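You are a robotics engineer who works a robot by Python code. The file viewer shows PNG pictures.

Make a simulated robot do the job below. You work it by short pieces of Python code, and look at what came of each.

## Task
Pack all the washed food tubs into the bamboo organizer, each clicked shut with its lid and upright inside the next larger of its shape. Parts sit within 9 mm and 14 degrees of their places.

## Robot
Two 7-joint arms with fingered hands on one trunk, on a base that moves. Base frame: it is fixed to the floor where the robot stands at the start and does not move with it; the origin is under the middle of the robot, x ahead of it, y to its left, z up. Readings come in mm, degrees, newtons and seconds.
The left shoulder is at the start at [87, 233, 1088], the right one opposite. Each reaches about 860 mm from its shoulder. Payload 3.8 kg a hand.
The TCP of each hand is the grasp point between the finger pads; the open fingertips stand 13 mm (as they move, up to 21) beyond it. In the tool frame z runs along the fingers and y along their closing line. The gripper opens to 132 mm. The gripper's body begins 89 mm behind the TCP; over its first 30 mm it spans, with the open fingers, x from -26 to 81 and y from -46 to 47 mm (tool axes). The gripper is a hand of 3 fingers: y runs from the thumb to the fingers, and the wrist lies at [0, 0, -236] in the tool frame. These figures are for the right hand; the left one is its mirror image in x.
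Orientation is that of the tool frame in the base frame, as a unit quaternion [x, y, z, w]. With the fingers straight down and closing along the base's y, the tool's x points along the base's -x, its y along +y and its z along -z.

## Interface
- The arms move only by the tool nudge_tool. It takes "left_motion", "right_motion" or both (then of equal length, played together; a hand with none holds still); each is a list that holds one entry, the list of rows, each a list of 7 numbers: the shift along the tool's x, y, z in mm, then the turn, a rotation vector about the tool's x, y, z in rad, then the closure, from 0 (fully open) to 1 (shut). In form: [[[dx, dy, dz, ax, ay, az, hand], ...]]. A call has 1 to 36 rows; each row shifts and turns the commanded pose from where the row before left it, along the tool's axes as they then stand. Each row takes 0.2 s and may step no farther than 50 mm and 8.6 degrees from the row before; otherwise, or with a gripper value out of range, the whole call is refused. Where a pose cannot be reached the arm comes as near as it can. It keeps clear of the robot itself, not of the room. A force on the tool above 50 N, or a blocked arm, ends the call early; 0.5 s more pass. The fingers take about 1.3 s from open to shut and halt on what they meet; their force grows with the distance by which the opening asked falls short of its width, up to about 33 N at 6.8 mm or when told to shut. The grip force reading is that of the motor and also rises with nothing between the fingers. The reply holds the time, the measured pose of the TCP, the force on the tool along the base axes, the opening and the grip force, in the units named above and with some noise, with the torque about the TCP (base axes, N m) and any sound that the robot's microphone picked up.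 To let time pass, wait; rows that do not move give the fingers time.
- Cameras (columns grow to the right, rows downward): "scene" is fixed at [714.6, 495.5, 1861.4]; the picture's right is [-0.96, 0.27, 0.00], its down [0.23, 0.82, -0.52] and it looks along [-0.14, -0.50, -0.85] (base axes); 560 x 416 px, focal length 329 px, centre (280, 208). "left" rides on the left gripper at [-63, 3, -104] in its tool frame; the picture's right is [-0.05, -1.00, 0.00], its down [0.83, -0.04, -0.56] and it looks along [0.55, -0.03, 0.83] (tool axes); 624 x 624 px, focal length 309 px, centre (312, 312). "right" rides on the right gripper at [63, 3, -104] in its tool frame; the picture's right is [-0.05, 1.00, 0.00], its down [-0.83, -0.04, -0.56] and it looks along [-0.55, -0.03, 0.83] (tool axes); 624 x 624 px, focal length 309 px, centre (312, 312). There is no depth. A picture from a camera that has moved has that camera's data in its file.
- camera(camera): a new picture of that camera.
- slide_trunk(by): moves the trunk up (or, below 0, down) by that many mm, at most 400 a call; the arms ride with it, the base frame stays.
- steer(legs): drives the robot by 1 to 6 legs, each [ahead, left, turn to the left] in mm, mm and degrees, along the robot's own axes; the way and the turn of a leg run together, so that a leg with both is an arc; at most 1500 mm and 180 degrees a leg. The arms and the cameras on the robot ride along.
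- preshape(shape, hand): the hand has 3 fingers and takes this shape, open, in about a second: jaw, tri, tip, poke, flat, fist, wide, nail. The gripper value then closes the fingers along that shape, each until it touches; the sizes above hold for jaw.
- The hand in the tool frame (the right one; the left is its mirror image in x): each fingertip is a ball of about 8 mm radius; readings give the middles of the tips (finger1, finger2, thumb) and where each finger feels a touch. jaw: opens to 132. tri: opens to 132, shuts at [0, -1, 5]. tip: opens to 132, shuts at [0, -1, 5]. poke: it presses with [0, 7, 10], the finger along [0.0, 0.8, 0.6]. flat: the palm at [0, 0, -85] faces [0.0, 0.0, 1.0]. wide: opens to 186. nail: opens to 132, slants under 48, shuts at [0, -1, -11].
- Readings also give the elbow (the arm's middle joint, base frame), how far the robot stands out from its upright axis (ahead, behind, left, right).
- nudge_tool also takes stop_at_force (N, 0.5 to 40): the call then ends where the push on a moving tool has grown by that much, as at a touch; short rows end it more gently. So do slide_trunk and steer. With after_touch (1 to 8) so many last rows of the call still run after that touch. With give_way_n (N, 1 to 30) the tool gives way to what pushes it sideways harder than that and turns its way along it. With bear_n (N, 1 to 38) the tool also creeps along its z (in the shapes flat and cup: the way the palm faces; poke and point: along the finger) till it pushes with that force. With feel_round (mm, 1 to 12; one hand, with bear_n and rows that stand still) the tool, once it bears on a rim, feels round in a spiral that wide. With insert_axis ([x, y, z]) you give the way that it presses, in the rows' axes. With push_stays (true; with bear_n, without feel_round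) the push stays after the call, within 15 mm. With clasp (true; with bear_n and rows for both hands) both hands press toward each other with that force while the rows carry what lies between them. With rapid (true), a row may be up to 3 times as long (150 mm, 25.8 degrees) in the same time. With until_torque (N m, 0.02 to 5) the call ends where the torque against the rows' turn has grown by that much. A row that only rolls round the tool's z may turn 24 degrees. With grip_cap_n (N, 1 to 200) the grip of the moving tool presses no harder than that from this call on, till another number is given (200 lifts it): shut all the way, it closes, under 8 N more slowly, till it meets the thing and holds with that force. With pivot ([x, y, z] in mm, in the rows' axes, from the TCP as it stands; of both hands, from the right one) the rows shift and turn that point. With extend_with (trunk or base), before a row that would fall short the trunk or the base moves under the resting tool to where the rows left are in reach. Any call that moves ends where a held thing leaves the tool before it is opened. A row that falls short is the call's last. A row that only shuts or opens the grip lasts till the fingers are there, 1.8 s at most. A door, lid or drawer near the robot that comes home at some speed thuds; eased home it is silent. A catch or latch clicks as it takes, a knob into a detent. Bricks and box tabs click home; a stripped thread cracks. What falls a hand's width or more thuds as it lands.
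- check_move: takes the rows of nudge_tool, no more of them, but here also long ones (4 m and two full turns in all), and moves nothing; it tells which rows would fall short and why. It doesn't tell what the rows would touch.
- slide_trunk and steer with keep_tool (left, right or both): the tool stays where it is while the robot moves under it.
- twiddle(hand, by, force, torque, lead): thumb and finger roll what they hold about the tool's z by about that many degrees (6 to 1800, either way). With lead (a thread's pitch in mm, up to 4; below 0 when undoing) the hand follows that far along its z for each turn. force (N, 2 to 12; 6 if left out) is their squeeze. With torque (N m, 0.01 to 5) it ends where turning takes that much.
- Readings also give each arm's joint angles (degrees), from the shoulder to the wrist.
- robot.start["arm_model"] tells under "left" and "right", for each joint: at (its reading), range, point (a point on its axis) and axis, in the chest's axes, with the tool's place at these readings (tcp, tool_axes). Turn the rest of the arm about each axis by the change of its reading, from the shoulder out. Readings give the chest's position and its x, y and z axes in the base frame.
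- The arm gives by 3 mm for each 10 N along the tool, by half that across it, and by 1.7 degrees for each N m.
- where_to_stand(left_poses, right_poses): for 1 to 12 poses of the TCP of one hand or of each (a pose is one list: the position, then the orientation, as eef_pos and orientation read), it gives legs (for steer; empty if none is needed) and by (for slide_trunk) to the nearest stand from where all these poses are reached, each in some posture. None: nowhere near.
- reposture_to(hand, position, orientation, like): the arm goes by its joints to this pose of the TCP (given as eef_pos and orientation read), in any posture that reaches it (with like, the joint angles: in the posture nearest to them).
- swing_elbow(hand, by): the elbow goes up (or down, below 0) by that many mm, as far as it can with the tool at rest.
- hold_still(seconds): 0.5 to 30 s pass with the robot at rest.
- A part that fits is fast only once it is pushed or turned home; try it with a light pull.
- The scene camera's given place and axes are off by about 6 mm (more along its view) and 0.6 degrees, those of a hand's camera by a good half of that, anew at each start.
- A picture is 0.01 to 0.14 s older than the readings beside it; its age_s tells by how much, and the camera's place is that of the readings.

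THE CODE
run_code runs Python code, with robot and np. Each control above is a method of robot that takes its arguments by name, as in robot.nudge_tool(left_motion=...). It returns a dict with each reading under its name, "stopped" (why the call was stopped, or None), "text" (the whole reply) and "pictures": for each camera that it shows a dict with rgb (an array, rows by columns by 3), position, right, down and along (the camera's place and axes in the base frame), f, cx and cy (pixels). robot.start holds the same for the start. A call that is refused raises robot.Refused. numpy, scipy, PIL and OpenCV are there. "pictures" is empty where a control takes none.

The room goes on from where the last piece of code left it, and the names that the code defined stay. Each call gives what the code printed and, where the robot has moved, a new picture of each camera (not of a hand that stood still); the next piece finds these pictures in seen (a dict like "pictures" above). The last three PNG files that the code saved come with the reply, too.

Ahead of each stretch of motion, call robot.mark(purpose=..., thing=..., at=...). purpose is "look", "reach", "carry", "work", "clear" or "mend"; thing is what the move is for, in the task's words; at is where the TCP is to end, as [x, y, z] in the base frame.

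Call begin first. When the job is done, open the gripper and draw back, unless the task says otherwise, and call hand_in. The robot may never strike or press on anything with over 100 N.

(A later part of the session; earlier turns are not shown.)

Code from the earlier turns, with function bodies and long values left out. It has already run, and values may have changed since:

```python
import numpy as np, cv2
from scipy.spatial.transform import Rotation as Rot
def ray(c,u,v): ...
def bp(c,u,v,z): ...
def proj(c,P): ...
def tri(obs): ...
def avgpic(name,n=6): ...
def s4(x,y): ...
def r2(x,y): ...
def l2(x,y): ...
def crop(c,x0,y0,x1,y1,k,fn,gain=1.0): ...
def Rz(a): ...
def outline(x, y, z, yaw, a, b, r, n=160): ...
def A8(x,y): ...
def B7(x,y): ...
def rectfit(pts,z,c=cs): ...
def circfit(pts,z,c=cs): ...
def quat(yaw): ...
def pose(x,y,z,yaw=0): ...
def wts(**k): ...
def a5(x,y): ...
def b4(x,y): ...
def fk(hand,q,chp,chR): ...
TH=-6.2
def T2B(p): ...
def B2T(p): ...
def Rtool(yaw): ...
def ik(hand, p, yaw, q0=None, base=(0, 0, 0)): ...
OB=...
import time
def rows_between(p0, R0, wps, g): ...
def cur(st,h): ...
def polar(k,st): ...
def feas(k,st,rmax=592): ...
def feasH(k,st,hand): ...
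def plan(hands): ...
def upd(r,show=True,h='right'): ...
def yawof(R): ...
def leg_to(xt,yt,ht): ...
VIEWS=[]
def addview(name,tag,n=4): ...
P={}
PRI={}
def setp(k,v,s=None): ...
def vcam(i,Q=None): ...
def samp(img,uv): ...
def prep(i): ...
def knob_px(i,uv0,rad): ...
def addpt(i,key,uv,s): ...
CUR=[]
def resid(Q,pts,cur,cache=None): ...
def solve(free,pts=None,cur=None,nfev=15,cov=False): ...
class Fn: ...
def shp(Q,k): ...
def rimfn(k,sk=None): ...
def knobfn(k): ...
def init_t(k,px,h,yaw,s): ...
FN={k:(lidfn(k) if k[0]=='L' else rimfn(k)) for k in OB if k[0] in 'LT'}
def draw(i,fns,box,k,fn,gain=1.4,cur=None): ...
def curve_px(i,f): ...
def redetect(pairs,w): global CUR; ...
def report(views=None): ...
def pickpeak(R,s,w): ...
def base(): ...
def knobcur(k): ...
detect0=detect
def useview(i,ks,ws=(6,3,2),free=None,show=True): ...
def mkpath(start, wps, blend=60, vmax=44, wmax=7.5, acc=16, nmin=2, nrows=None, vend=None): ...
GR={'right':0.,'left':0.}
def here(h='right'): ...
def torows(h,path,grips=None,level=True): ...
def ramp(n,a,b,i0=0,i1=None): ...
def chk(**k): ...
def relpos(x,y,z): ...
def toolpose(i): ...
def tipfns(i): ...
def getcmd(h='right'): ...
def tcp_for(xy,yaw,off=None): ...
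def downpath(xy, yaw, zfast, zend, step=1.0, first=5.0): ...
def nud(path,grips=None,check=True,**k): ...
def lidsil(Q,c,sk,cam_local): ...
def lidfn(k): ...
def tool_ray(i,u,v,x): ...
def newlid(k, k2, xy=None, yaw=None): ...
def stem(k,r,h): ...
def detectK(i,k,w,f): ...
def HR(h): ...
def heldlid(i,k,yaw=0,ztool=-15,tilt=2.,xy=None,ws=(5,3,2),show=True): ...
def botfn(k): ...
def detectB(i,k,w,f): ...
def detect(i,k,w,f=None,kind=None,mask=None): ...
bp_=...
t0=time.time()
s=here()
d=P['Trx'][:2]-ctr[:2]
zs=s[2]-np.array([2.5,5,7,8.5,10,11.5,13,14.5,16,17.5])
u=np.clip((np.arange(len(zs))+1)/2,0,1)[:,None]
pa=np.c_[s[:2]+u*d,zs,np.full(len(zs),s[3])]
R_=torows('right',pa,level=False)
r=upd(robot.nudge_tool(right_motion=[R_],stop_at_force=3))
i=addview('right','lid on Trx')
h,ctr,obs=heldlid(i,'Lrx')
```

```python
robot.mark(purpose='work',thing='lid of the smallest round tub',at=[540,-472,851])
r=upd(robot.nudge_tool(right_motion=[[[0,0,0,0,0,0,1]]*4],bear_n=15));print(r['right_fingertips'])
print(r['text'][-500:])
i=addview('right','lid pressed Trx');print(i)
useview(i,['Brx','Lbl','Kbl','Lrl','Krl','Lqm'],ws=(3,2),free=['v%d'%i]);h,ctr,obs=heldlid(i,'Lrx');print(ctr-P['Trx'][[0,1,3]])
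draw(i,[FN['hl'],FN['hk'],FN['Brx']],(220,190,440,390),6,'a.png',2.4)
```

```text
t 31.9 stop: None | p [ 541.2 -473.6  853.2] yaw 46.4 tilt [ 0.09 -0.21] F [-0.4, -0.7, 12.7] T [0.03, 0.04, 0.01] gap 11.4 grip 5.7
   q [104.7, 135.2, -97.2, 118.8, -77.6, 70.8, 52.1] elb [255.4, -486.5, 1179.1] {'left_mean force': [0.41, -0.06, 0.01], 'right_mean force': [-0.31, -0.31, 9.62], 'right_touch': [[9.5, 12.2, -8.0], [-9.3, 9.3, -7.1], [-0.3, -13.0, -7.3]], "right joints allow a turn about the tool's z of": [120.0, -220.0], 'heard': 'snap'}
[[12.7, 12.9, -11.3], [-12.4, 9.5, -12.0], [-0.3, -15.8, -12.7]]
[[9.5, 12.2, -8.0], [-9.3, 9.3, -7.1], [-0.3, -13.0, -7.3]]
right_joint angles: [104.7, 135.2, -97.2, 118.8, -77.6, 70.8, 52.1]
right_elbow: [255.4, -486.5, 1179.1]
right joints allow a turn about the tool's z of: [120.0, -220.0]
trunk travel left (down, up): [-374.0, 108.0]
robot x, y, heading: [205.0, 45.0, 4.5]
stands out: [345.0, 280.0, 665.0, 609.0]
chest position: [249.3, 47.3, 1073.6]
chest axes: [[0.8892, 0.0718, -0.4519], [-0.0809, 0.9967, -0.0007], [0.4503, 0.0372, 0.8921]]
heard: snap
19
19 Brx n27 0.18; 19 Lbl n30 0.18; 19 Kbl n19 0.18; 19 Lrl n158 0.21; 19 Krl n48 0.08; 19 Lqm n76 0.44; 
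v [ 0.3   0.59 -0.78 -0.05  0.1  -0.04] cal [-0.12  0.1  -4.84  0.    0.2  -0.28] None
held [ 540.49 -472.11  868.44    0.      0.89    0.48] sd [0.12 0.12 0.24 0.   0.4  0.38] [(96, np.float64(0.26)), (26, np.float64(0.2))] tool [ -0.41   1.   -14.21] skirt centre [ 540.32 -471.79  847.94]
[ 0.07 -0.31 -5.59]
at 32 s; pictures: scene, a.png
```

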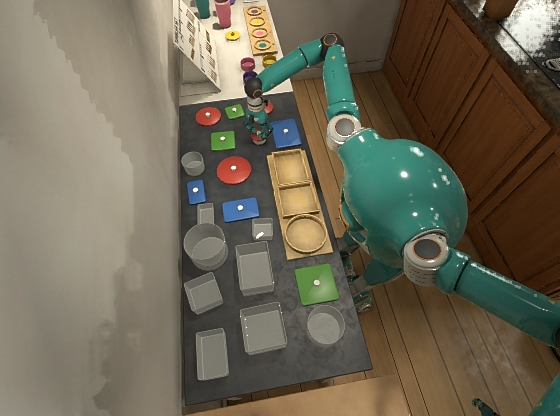

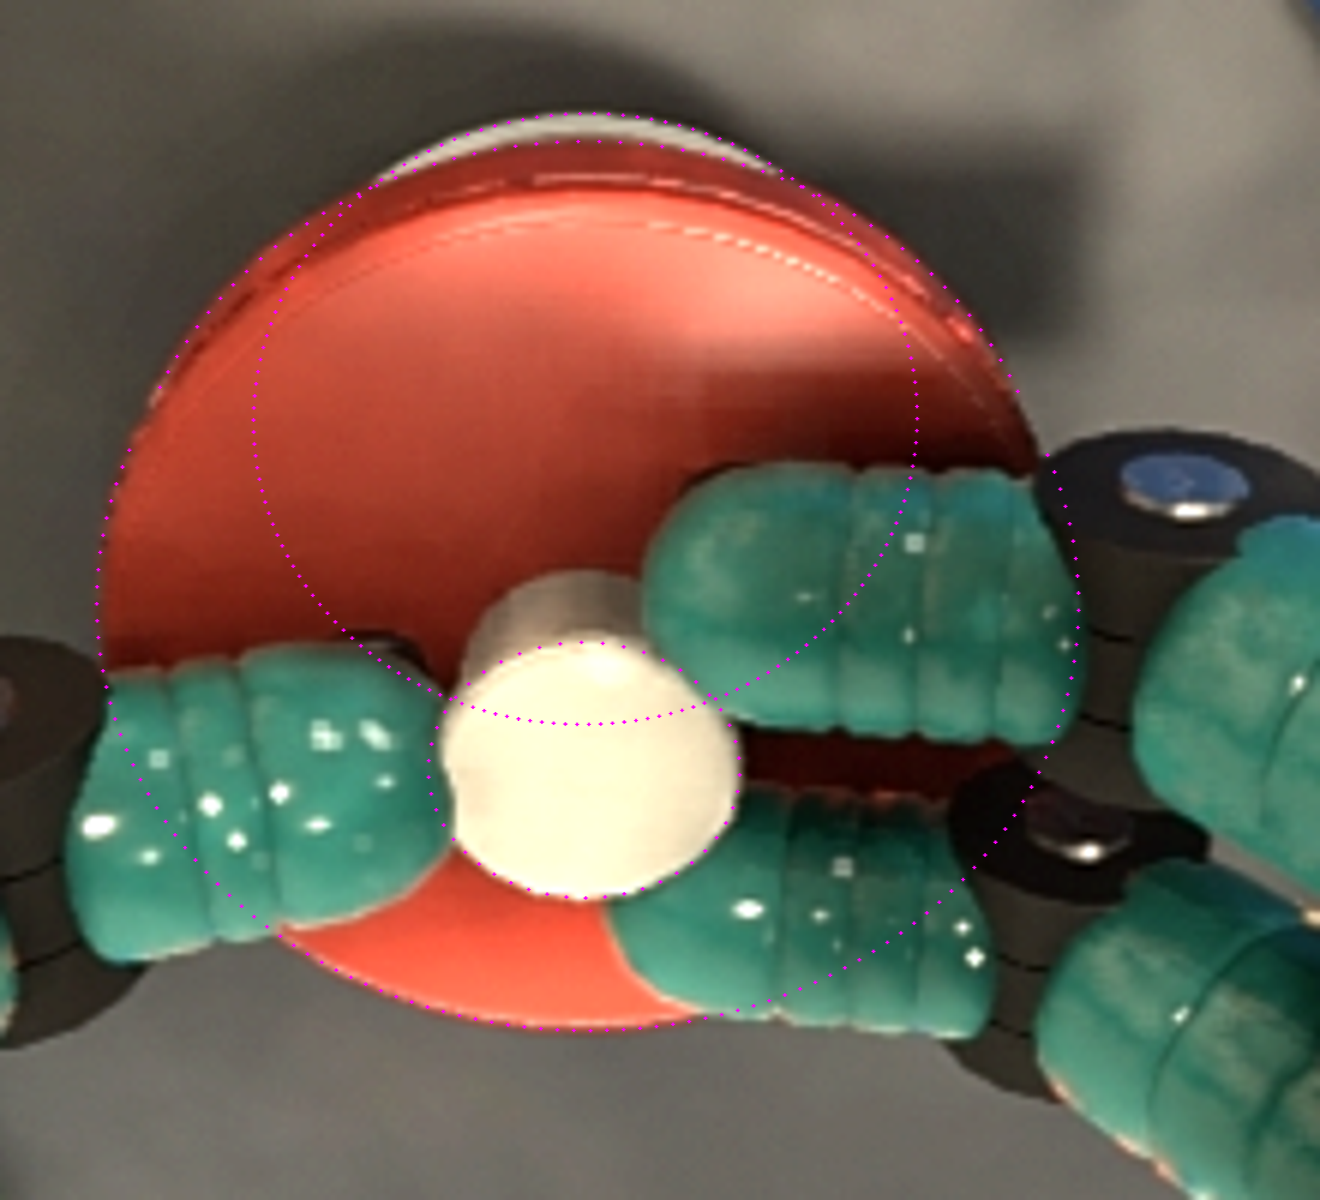

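```python
ZT=P['zk'][0]-P['lz'][1];print(ZT)
for i,u,v in [(6,300,431),(3,290,409.5),(3,30,385.5),(9,330,551),(7,330,524)]: print(B2T(bp(vcam(i),u,v,ZT)))
for k in ['Trs','Trl','Tqm','Tbm','Tbs','Lbs']: print(k,B2T(P[k][[0,1,2]]),P[k])
for nm,u,v,x in [('f1 dist',417.2,270.7,20),('f1 mid',527,315,22),('th dist',211,306,9),('th mid',110,363,11),('f2 dist',400.5,326,-4)]: print(nm,tool_ray(17,u,v,x))
# mount of the camera from all views
M=[]
for i,v in enumerate(VIEWS):
    if v['name']=='right':
        p,R=cur(v['st'],'right');M.append(R.T@(v['position']-p))
M=np.array(M);print(M.mean(0),M.std(0))
crop(VIEWS[6],150,380,480,520,5,'a.png',1.5)
crop(VIEWS[0],165,120,215,300,8,'b.png',1.5)
```

```text
820.5858956713263
[ 921.11 -531.35  820.59]
[919.42 -99.07 820.59]
[ 921.12 -541.79  820.59]
[ 932.42 -498.72  820.59]
[ 918.5  -498.47  820.59]
Trs [ 865.31 -306.      0.  ] [ 827.2  -397.66    0.    875.14]
Trl [827.53  75.62   0.  ] [830.86 -14.19   0.   921.36]
Tqm [850.22 223.5    8.33] [869.38 130.37   8.33 876.68]
Tbm [835.16 404.44  -5.87] [873.96 311.87  -5.87 875.51]
Tbs [828.64 -60.54  -8.02] [ 817.26 -149.68   -8.02  853.84]
Lbs [ 863.45 -186.32   -1.99] [ 838.28 -278.48   -1.99]
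f1 dist [ 20.    31.98 -20.87]
f1 mid [ 22.    48.69 -49.46]
th dist [  9.   -35.91 -19.08]
th mid [ 11.   -54.08 -48.35]
f2 dist [ -4.    30.36 -17.28]
[  62.24    2.67 -103.53] [0.72 0.75 0.6 ]
at 32 s; pictures: a.png, b.png
```

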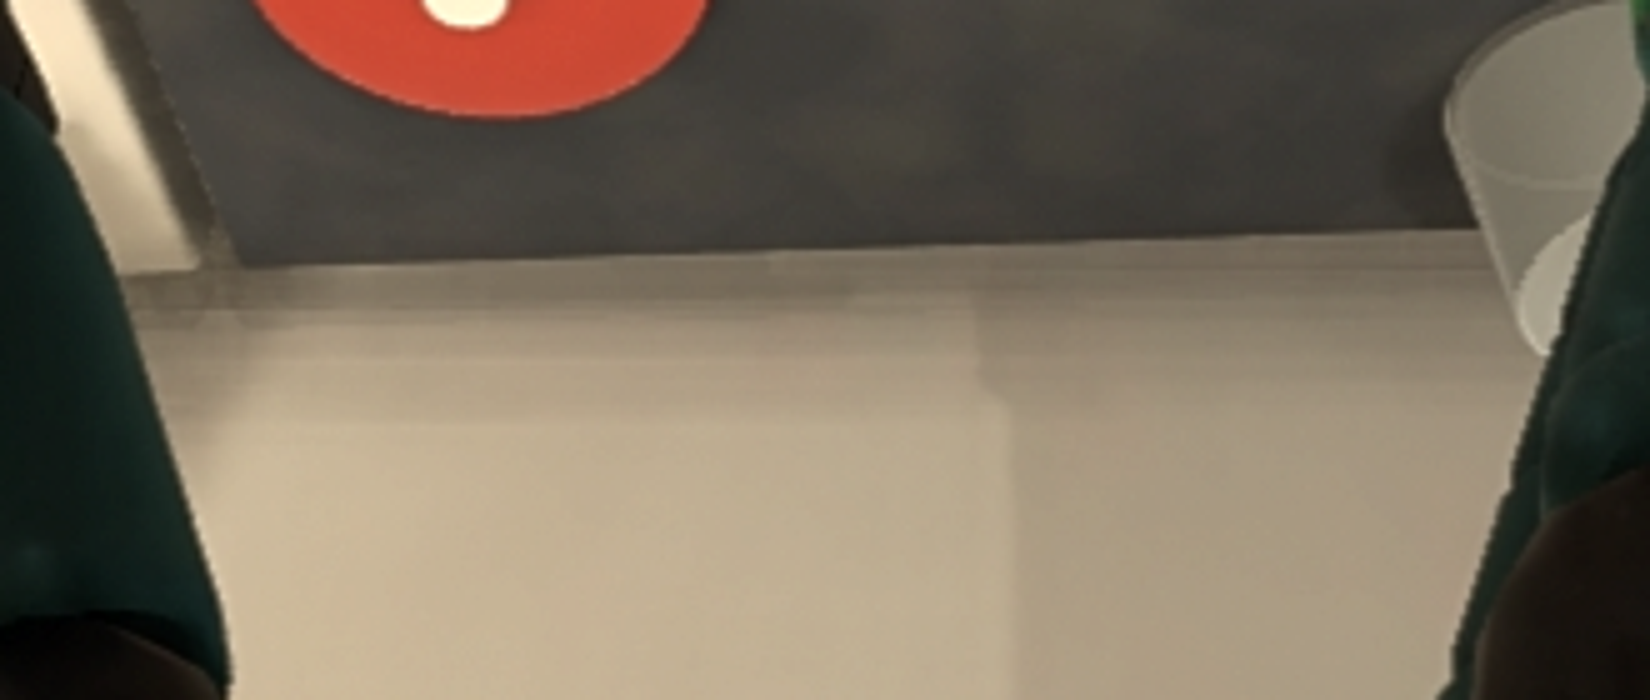

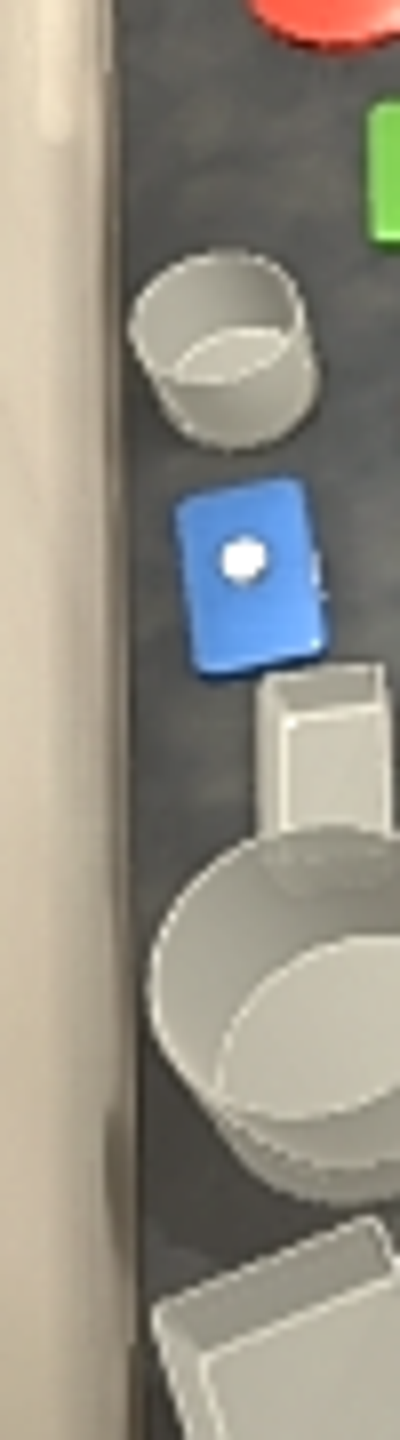

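```python
MOUNT=M.mean(0)
def toolpose(i):
    v=VIEWS[i];p,R=cur(v['st'],v['name'])
    Rc=np.array([v['right'],v['down'],v['along']]).T;e=P.get('v%d'%i,np.zeros(6))
    dR=Rc@Rot.from_rotvec(np.radians(e[3:])).as_matrix()@np.linalg.inv(Rc)
    return v['position']+Rc@e[:3]-dR@R@MOUNT,dR@R
for k in PRI:
    if k[0]=='v': PRI[k][1][:3]=.55
def useview(i,ks,ws=(6,3,2),free=None,show=True):
    if 'v%d'%i not in P: setp('v%d'%i,[0]*6,[.55,.55,.55,.06,.06,.06])
    for w in ws:
        redetect([(i,k) for k in ks],w);sd=solve(free or list(P),nfev=2)
    if show: report([i]);print('v',P['v%d'%i])
    return sd
h,ctr,obs=heldlid(19,'Lrx');p,R=toolpose(19);off=R.T@(ctr-p);print(off,getcmd()[0],p)
xy=tcp_for(P['Trs'],TH,off)
s=here();pa=mkpath(s,[(s[0],s[1],930,s[3]),(*xy,930,TH),(*xy,919,TH)],blend=[45,10],vmax=32,acc=6)
print(len(pa))
robot.mark(purpose='carry',thing='smallest round tub',at=[*map(float,xy),864])
r=nud(pa);print(pa[-1],r['right_fingertips'])
i=addview('right','Trx over Trs');print(i);crop(VIEWS[i],200,160,440,400,5,'a.png',2.)
```

```text
held [ 540.49 -472.1   868.43    0.      0.88    0.48] sd [0.12 0.12 0.24 0.   0.4  0.38] [(96, np.float64(0.26)), (26, np.float64(0.2))] tool [  0.05   1.4  -15.62] skirt centre [ 540.32 -471.78  847.92]
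[-0.08  1.79  4.89] [ 540.94 -473.06  847.88] [ 541.56 -473.06  852.81]
17
t 35.8 stop: None | p [ 828.7 -400.2  911.9] yaw -6.4 tilt [-0.33  0.25] F [-0.5, -0.6, -1.4] T [0.01, 0.03, 0.05] gap 9.5 grip 6.1
   q [109.8, 82.7, -79.9, 61.7, -78.7, 92.0, 105.3] elb [532.1, -418.1, 1133.6] {'right_touch': [[8.1, 9.7, -11.8], [-9.2, 6.6, -10.4], [0.2, -8.1, -12.8]], "right joints allow a turn about the tool's z of": [60.0, -270.0]}
[ 826.93 -399.43  919.     -6.2 ] [[12.2, 12.6, -11.2], [-12.7, 10.3, -10.9], [-0.2, -14.1, -13.3]]
20
at 36 s; pictures: scene, right, a.png
```

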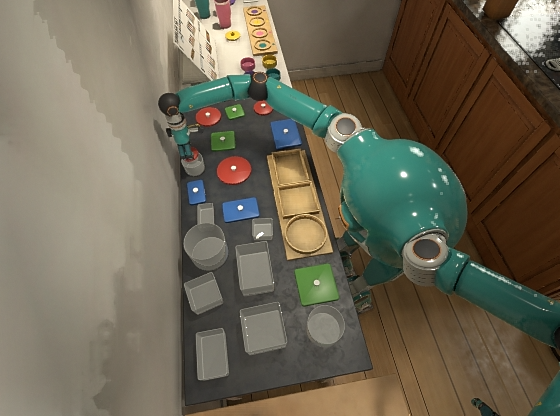

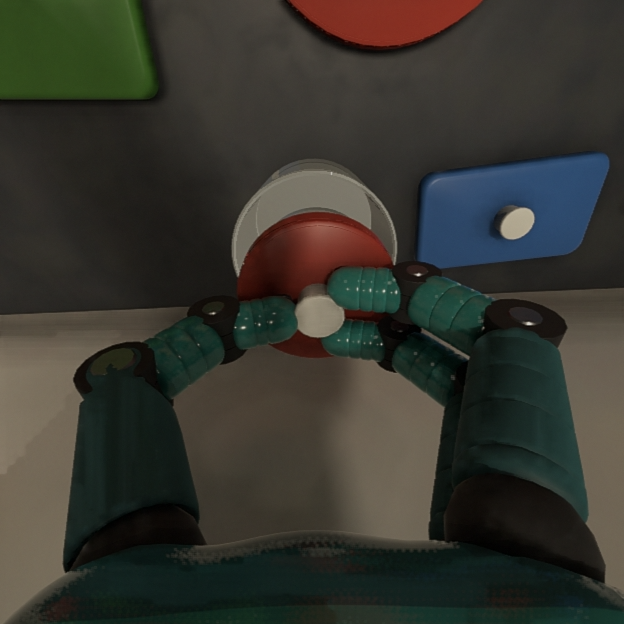

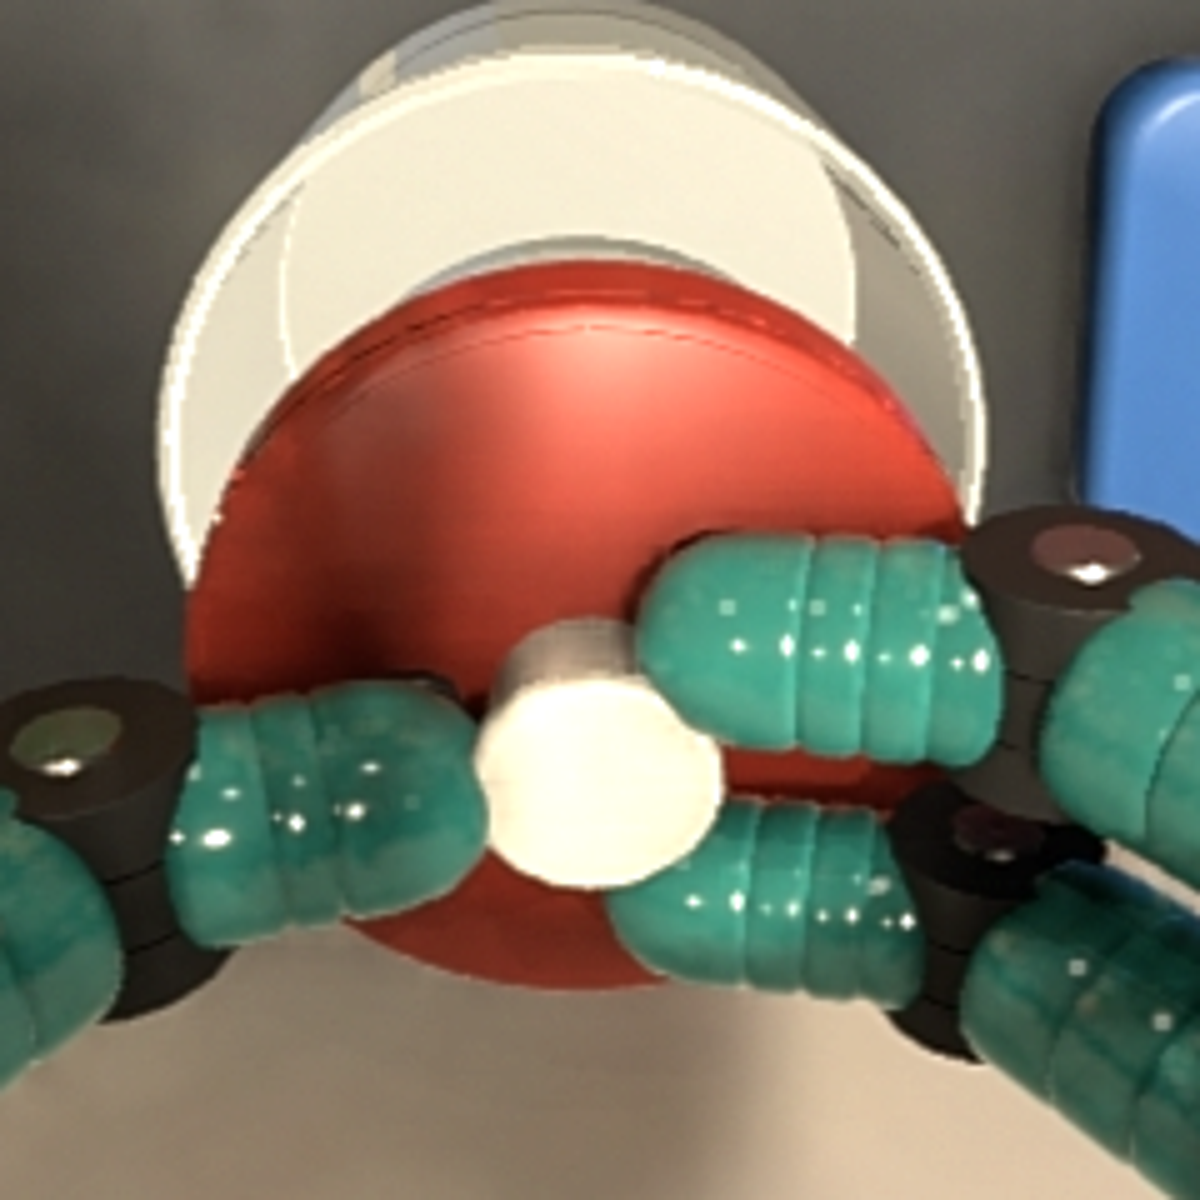

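```python
useview(20,['Trs','Brs','Lbs','Kbs','Lrl','Lqm'],ws=(6,3,2));h,ctr,obs=heldlid(20,'Lrx')
print(P['Trs'],P['STrs'],P['Lbs'],ctr-P['Trs'][[0,1,3]],toolpose(20)[0])
draw(20,[FN['hl'],FN['hk'],FN['Trs'],FN['Brs'],FN['Lbs']],(200,130,624,400),4,'a.png',1.6)
```

```text
20 Trs n88 0.18; 20 Brs n37 0.32; 20 Lbs n150 0.17; 20 Kbs n48 0.10; 20 Lrl n31 0.47; 20 Lqm n49 0.14; 
v [ 0.04 -0.5  -0.13  0.03  0.02  0.02]
held [ 828.2  -397.27  926.44    0.      0.19    1.56] sd [0.15 0.09 0.26 0.   0.5  0.32] [(91, np.float64(0.27)), (24, np.float64(0.2))] tool [  0.02   1.81 -13.95] skirt centre [ 827.65 -397.2   905.97]
[ 826.99 -397.88    0.    875.58] [40.18] [ 839.38 -279.09   -2.08] [ 0.66  0.68 30.39] [ 827.94 -399.    912.48]
at 36 s; pictures: a.png
```

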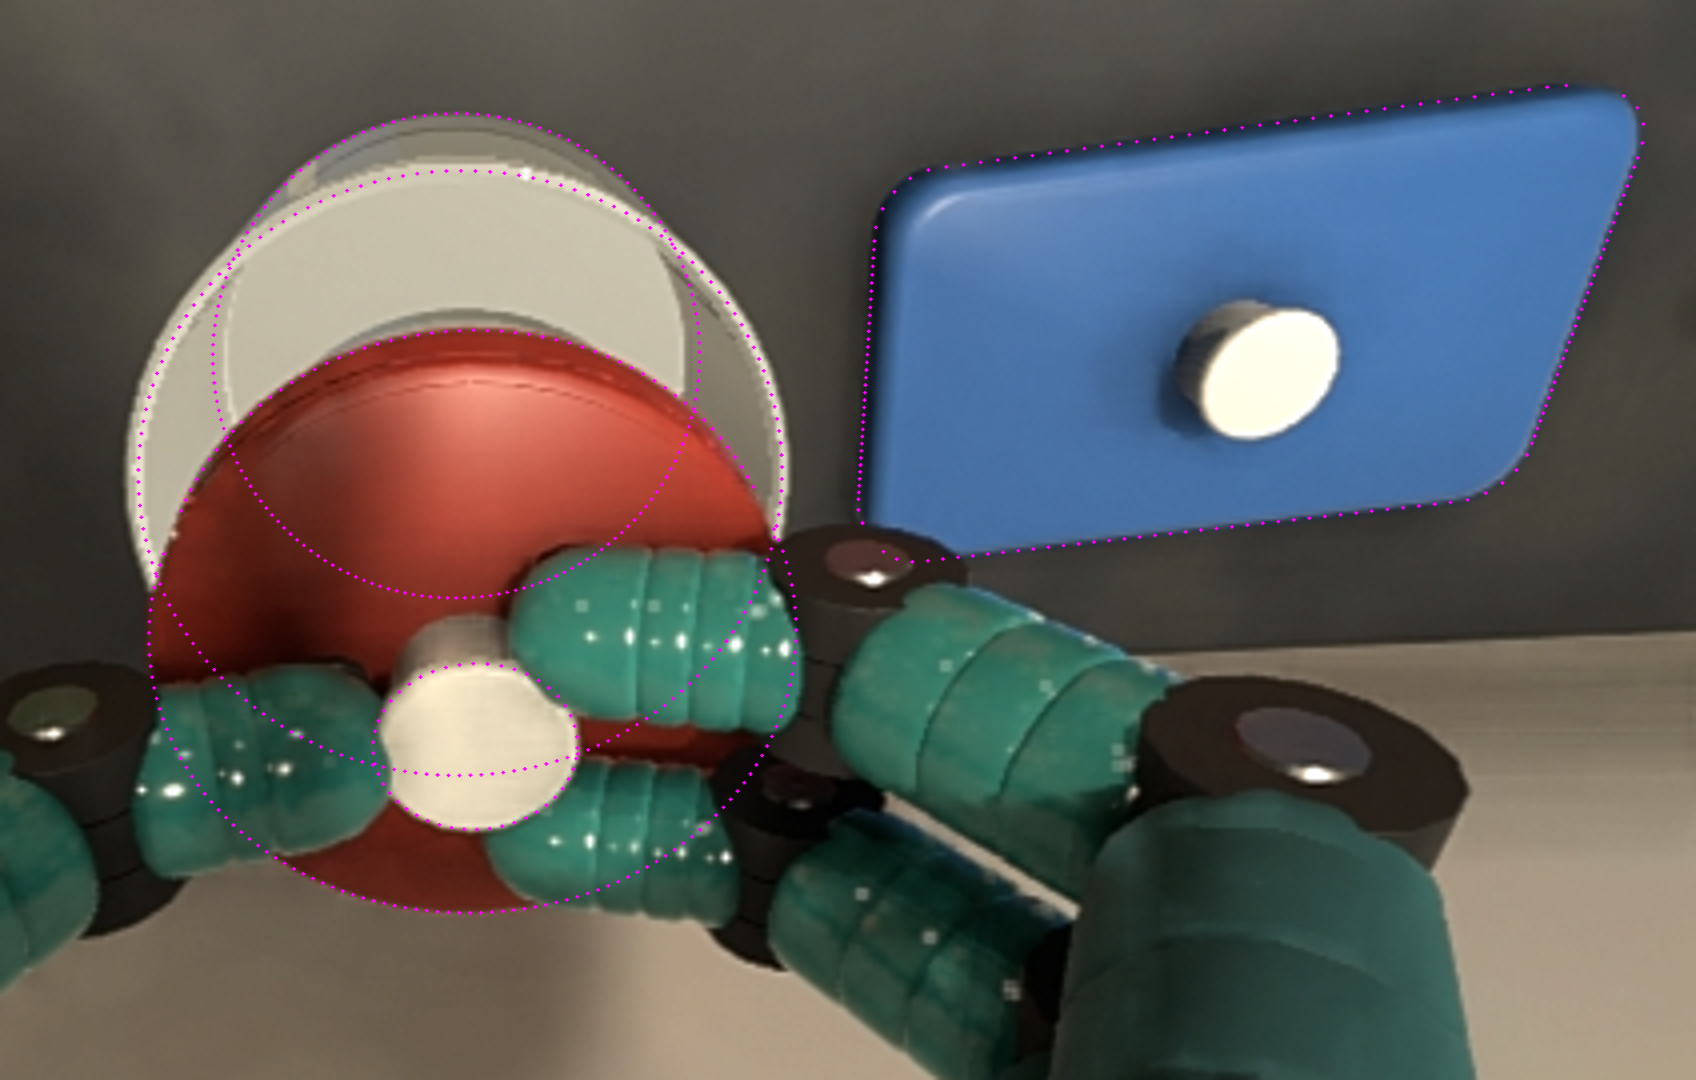

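```python
s=here();d=P['Trs'][:2]-ctr[:2];dz=867-toolpose(20)[0][2]
pa=mkpath(s,[(s[0]+d[0]+.3,s[1]+d[1]+.7,s[2]+dz,s[3])],vmax=12,acc=4)
r=upd(robot.nudge_tool(right_motion=[torows('right',pa,level=False)]));print(pa[-1],r['right_fingertips'])
i=addview('right','Trx in Trs');print(i);crop(VIEWS[i],180,160,460,400,5,'a.png',2.)
```

```text
t 37.3 stop: None | p [ 825.9 -399.9  869.7] yaw -6.4 tilt [-0.33  0.25] F [-0.5, -0.6, 5.0] T [0.02, 0.0, -0.04] gap 9.8 grip 5.9
   q [104.8, 82.5, -80.2, 63.9, -78.3, 86.4, 106.1] elb [531.0, -422.6, 1120.1] {'right_touch': [[9.3, 10.1, -10.7], [-8.3, 6.9, -11.4], [0.7, -8.6, -12.2]], "right joints allow a turn about the tool's z of": [60.0, -270.0]}
[ 828.34 -400.18  866.42   -6.42] [[12.2, 12.6, -11.2], [-12.7, 10.3, -10.9], [-0.2, -14.1, -13.3]]
21
at 37 s; pictures: scene, right, a.png
```

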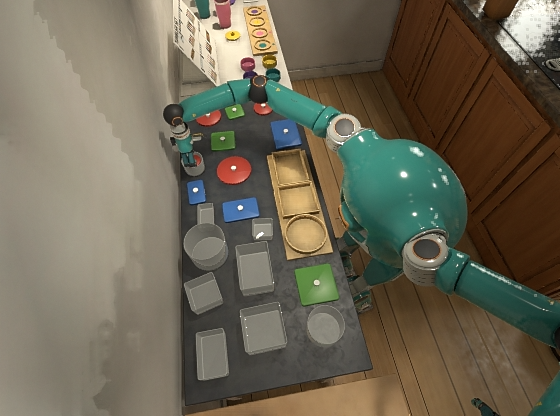

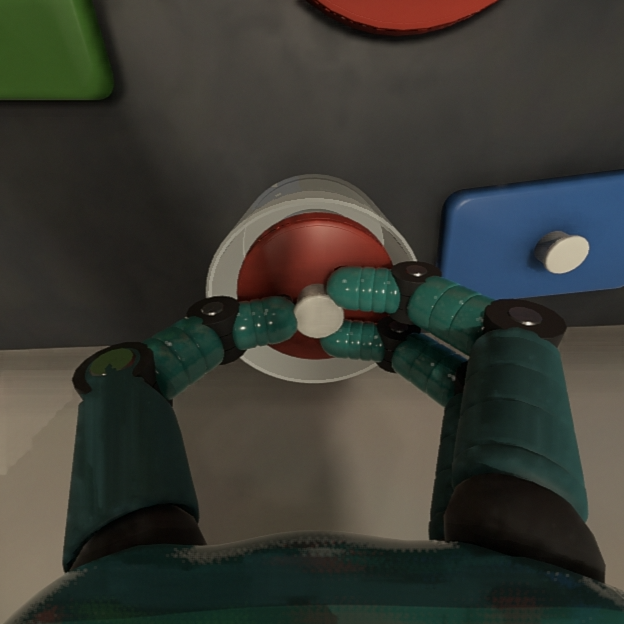

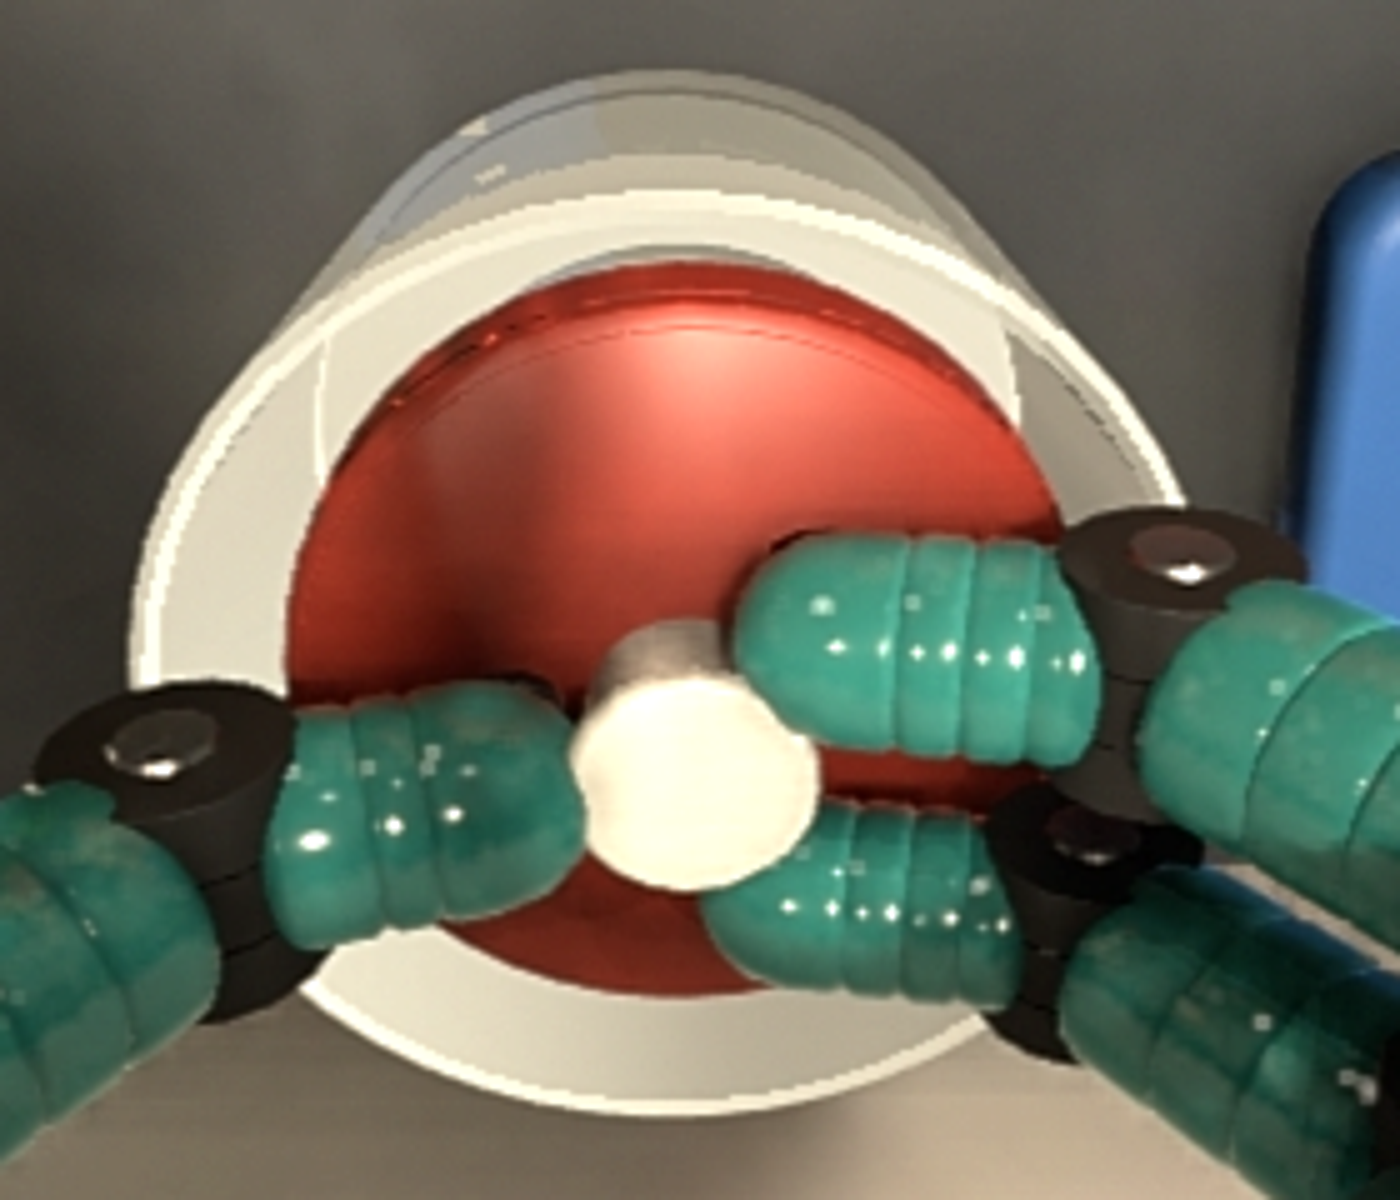

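```python
robot.mark(purpose='clear',thing='smallest round tub',at=[826,-400,915])
rows=[[0,0,-2,0,0,0,.84],[0,0,0,0,0,0,.84],[0,0,-2,0,0,0,.84],[0,0,-8,0,0,0,.82],[0,0,-14,0,0,0,.8],[0,0,-14,0,0,0,.78],[0,0,-8,0,0,0,.78]]
r=upd(robot.nudge_tool(right_motion=[rows]));GR['right']=.78;print(r['right_fingertips'])
i=addview('right','above Trs');print(i)
def newtub(k,k2,xy=None,yaw=None):
    P[k2]=P[k].copy()
    if xy is not None: P[k2][:2]=xy
    if yaw is not None: P[k2][2]=yaw
    PRI[k2]=(P[k2].copy(),np.array([30,30,20 if k[1]!='r' else 1e-3,.3]))
    FN[k2]=rimfn(k2);FN['B'+k2[1:]]=botfn(k2)
newtub('Trs','Trs2')
useview(i,['Trs2','Brs2','Lbs','Kbs','Lrl','Lqm'],ws=(6,3,2),free=['v%d'%i,'Trs2']);print(P['Trs2'],P['Trs'])
p,R=toolpose(i);h,ctr,obs=heldlid(i,'Lrx',ztool=p[2]-870.5,xy=P['Trs2'][:2],ws=(10,6,3,2));print(ctr[:2]-P['Trs2'][:2])
draw(i,[FN['hl'],FN['hk'],FN['Trs2'],FN['Brs2'],FN['Lbs']],(200,130,624,400),4,'a.png',1.6)
```

```text
t 39.1 stop: None | p [ 827.8 -400.3  913.1] yaw -6.3 tilt [-0.33  0.25] F [0.6, -0.2, -0.3] T [0.02, 0.01, -0.01] gap 28.3 grip 0.1
   q [109.2, 82.7, -78.8, 61.9, -79.2, 92.5, 105.4] elb [531.4, -418.0, 1132.6] {"right joints allow a turn about the tool's z of": [60.0, -270.0]}
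[[11.6, 22.5, -10.9], [-12.7, 21.8, -10.8], [0.0, -22.7, -11.7]]
22
22 Trs2 n134 0.16; 22 Brs2 n37 0.26; 22 Lbs n143 0.19; 22 Kbs n48 0.09; 22 Lrl n27 0.32; 22 Lqm n49 0.21; 
v [ 0.56 -0.55 -0.37  0.02  0.02  0.05]
[ 827.12 -397.75    0.    875.52] [ 826.99 -397.88    0.    875.58]
held [ 827.12 -395.36  870.07    0.      0.24    0.13] sd [0.2  0.11 0.46 0.   0.51 0.43] [(146, np.float64(0.18)), (48, np.float64(0.22))] tool [ 0.46  3.33 43.71] skirt centre [ 827.07 -395.28  849.6 ]
[-0.05  2.47]
at 39 s; pictures: scene, right, a.png
```

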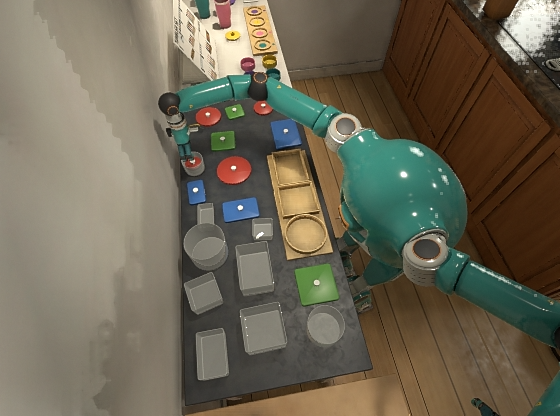

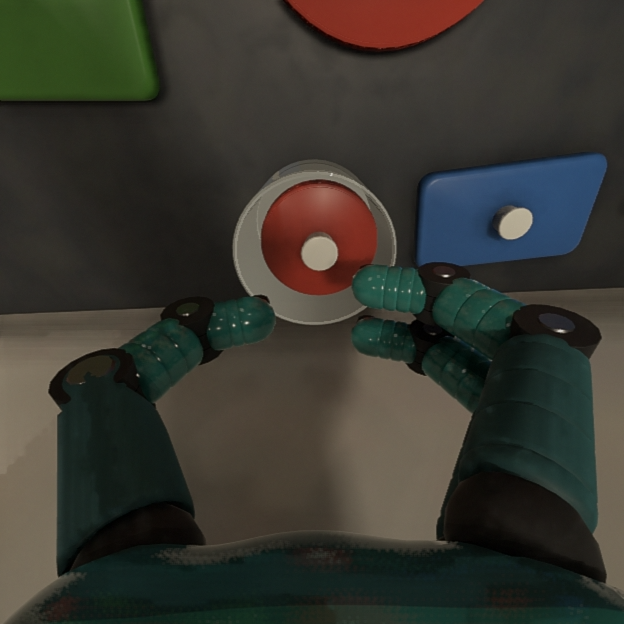

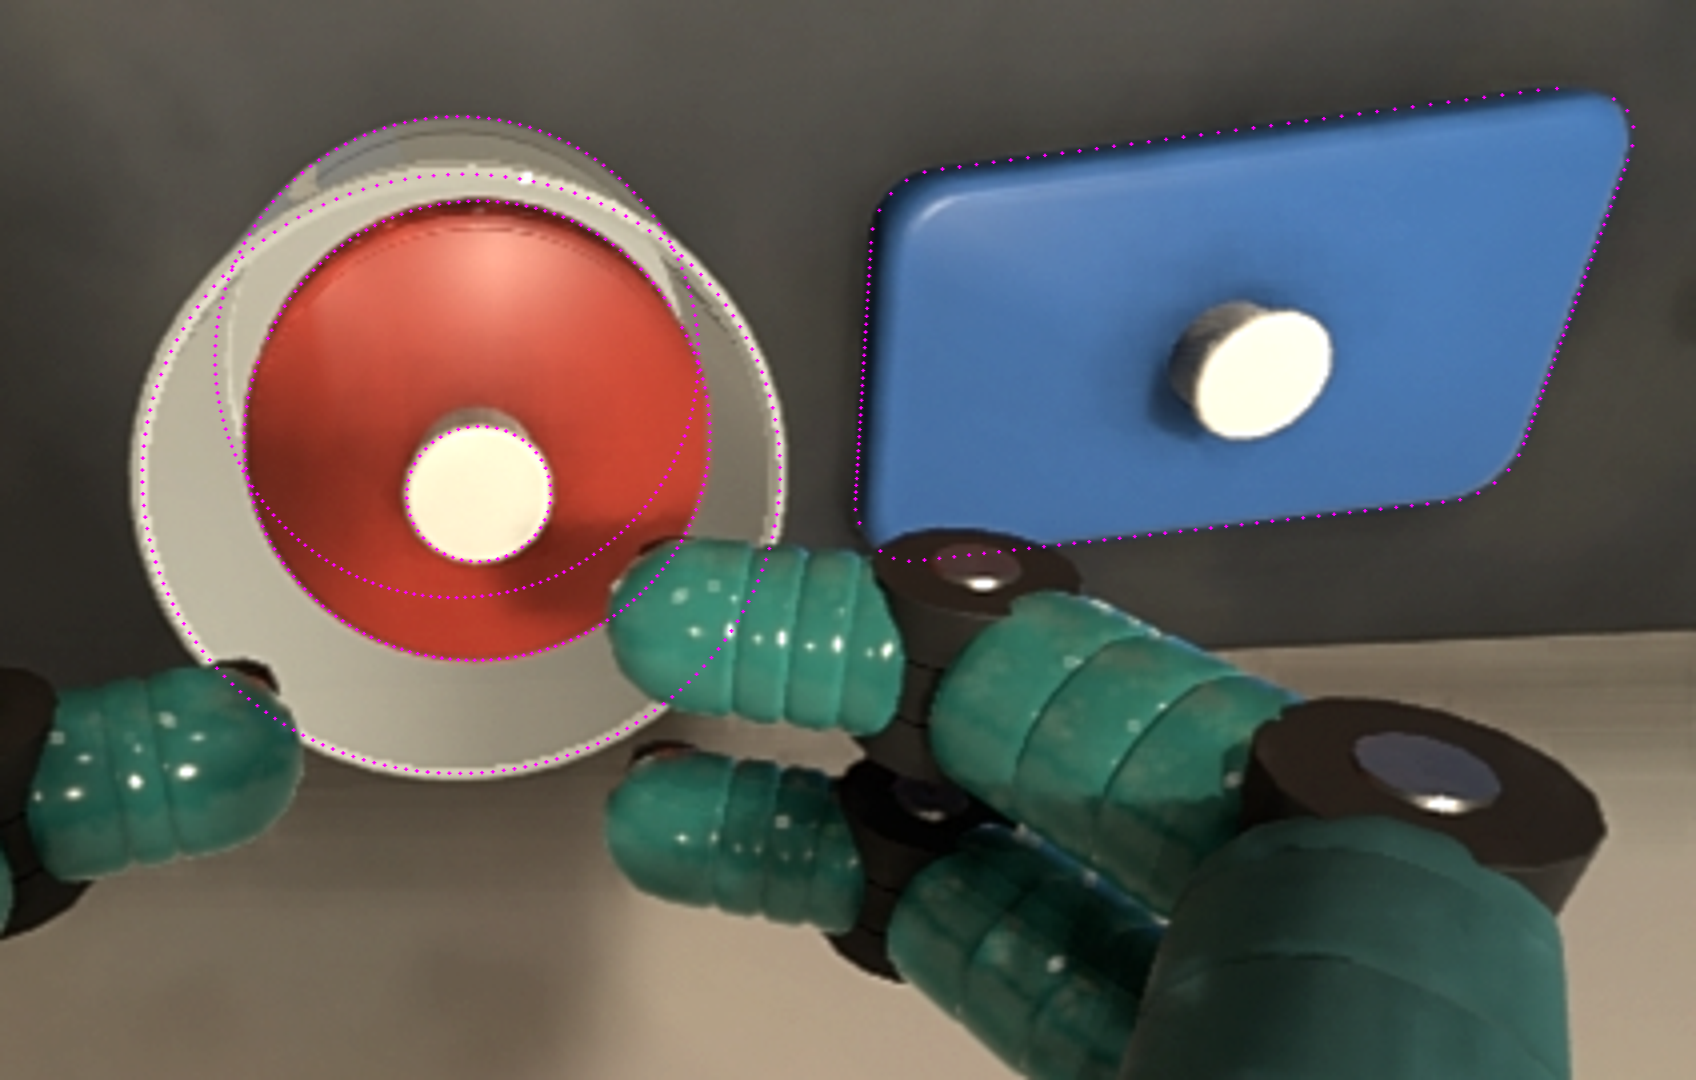

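```python
setp('v21',[0]*6,[.55,.55,.55,.06,.06,.06]);heldlid(21,'Lrx');
def goto(wps,blend=40,vmax=40,acc=10,grips=None,fromcmd=False,**k):
    s=here()
    if fromcmd:
        pc,Rc=getcmd();dz=s[2]-pc[2];wps=[(w[0],w[1],w[2]+dz,w[3]) for w in wps];print('cmd dz',dz)
    wps=[(w[0],w[1],w[2],w[3]) for w in wps]
    pa=mkpath(s,wps,blend=blend,vmax=vmax,acc=acc);n=len(pa);assert n<=36,n
    g=None if grips is None else ramp(n,GR['right'],grips,1,n-2)
    r=nud(pa,g,**k);print('   rows',n,'aim',pa[-1],'tips',r['right_fingertips']);return r
KOFF=np.array([0,1.3,0])
YW=TH-5;xy=tcp_for(P['Lrs'],YW)
robot.mark(purpose='reach',thing='lid of the second round tub',at=[*map(float,xy),827])
r=goto([(*xy,905,YW),(*xy,848,YW)],blend=55)
i=addview('right','over Lrs');print(i)
useview(i,['Lrs','Krs','Lqs','Kqs','Lrm','Krm','Lqm','Kqm','Lbl'],ws=(4,2),free=['v%d'%i,'Lrs','Lqs'])
p,R=toolpose(i);print(p,R.T@(np.r_[P['Lrs'][:2],P['zk']]-p))
```

```text
held [ 828.28 -396.35  883.15    0.      0.75    0.4 ] sd [0.17 0.08 0.3  0.   0.52 0.3 ] [(91, np.float64(0.33)), (24, np.float64(0.14))] tool [ -0.03   1.89 -14.17] skirt centre [ 828.13 -396.09  862.68]
t 42.6 stop: None | p [ 473.2 -654.   852. ] yaw -11.1 tilt [ 0.34 -0.03] F [-0.1, 0.5, 0.4] T [-0.01, 0.0, 0.01] gap 28.6 grip 0.0
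   q [102.6, 137.0, -108.3, 85.5, -65.5, 69.3, 69.4] elb [243.8, -483.8, 1180.3] {"right joints allow a turn about the tool's z of": [110.0, -240.0]}
   rows 16 aim [ 475.   -655.07  848.    -11.2 ] tips [[11.6, 22.5, -10.9], [-12.3, 23.0, -10.7], [0.0, -22.7, -11.7]]
23
23 Lrs n118 0.28; 23 Krs n23 0.28; 23 Lqs n137 0.33; 23 Kqs n48 0.13; 23 Lrm n113 0.21; 23 Krm n40 0.26; 23 Lqm n22 0.12; 23 Lbl n8 0.40; 
v [ 0.63 -0.78 -1.21 -0.03  0.04  0.07]
[ 474.01 -653.59  851.03] [-1.21  0.02  9.97]
at 43 s; pictures: scene, right
```

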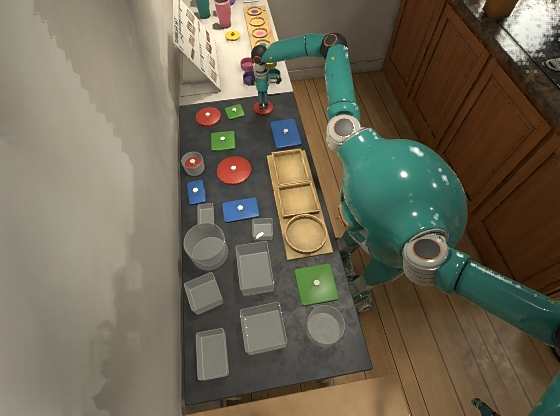

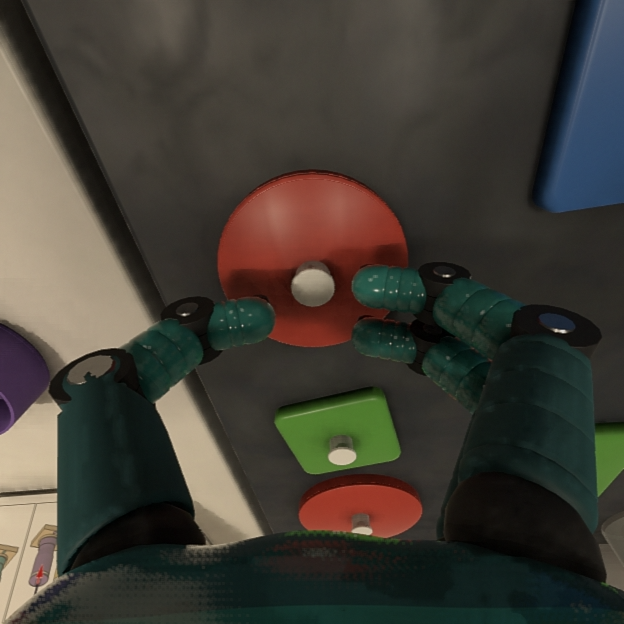

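```python
def relmove(i,d,dyaw=0,vmax=8,acc=4,level=True,**k):
    s=here();pa=mkpath(s,[(s[0]+d[0],s[1]+d[1],s[2]+d[2],s[3]+dyaw)],vmax=vmax,acc=acc)
    return upd(robot.nudge_tool(right_motion=[torows('right',pa,level=level)],**k))
def grasp(i,k,cap=7,bear=4,ztouch=827.6,xy=None):
    p,R=toolpose(i);t=tcp_for(P[k] if xy is None else xy,yawof(R))
    relmove(i,[t[0]-p[0],t[1]-p[1],ztouch+1.8-p[2]])
    g=GR['right']
    r=upd(robot.nudge_tool(right_motion=[[[0,0,0,0,0,0,g]]*2+[[0,0,0,0,0,0,1]]*5],bear_n=bear,grip_cap_n=cap));GR['right']=1.
    print('   tips',r['right_fingertips']);j=addview('right','grip '+k)
    setp('v%d'%j,[0]*6,[.55,.55,.55,.06,.06,.06]);h,ctr,obs=heldlid(j,k,yaw=P[k][2])
    p,R=toolpose(j);return j,R.T@(ctr-p),h[3]-yawof(R)
j,off,dy=grasp(23,'Lrs',cap=8);print(j,off)
crop(VIEWS[j],200,160,440,400,5,'a.png',2.)
```

```text
t 43.9 stop: None | p [ 474.6 -656.3  827.8] yaw -11.1 tilt [-0.25 -0.21] F [0.5, 0.2, -0.8] T [0.0, 0.0, -0.01] gap 28.6 grip 0.0
   q [103.8, 135.2, -112.3, 85.2, -65.9, 66.2, 69.8] elb [253.0, -490.2, 1171.1] {"right joints allow a turn about the tool's z of": [110.0, -240.0]}
t 46.6 stop: None | p [ 475.6 -656.6  827.2] yaw -11.0 tilt [-0.27 -0.43] F [0.7, -0.5, 3.3] T [0.02, 0.05, -0.06] gap 6.3 grip 7.7
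   q [103.6, 134.9, -112.6, 84.8, -65.6, 65.9, 69.6] elb [257.5, -489.0, 1175.2] {'left_mean force': [0.14, -0.07, 0.06], 'right_mean force': [-0.12, 0.37, 2.83], 'right_touch': [[9.1, 4.5, -7.6], [-7.3, 2.8, -13.0], [0.5, -12.1, -10.6]], "right joints allow a turn about the tool's z of": [110.0, -240.0]}
   tips [[12.6, 9.3, -10.5], [-11.7, 5.6, -11.2], [0.1, -18.8, -11.6]]
held [ 474.86 -658.76  841.74    0.      0.47   -0.21] sd [0.1  0.09 0.2  0.   0.32 0.2 ] [(110, np.float64(0.12)), (12, np.float64(0.21))] tool [  0.16  -2.84 -14.03] skirt centre [ 474.93 -658.6   821.27]
24 [ 0.05 -2.49  6.44]
at 47 s; pictures: scene, right, a.png
```

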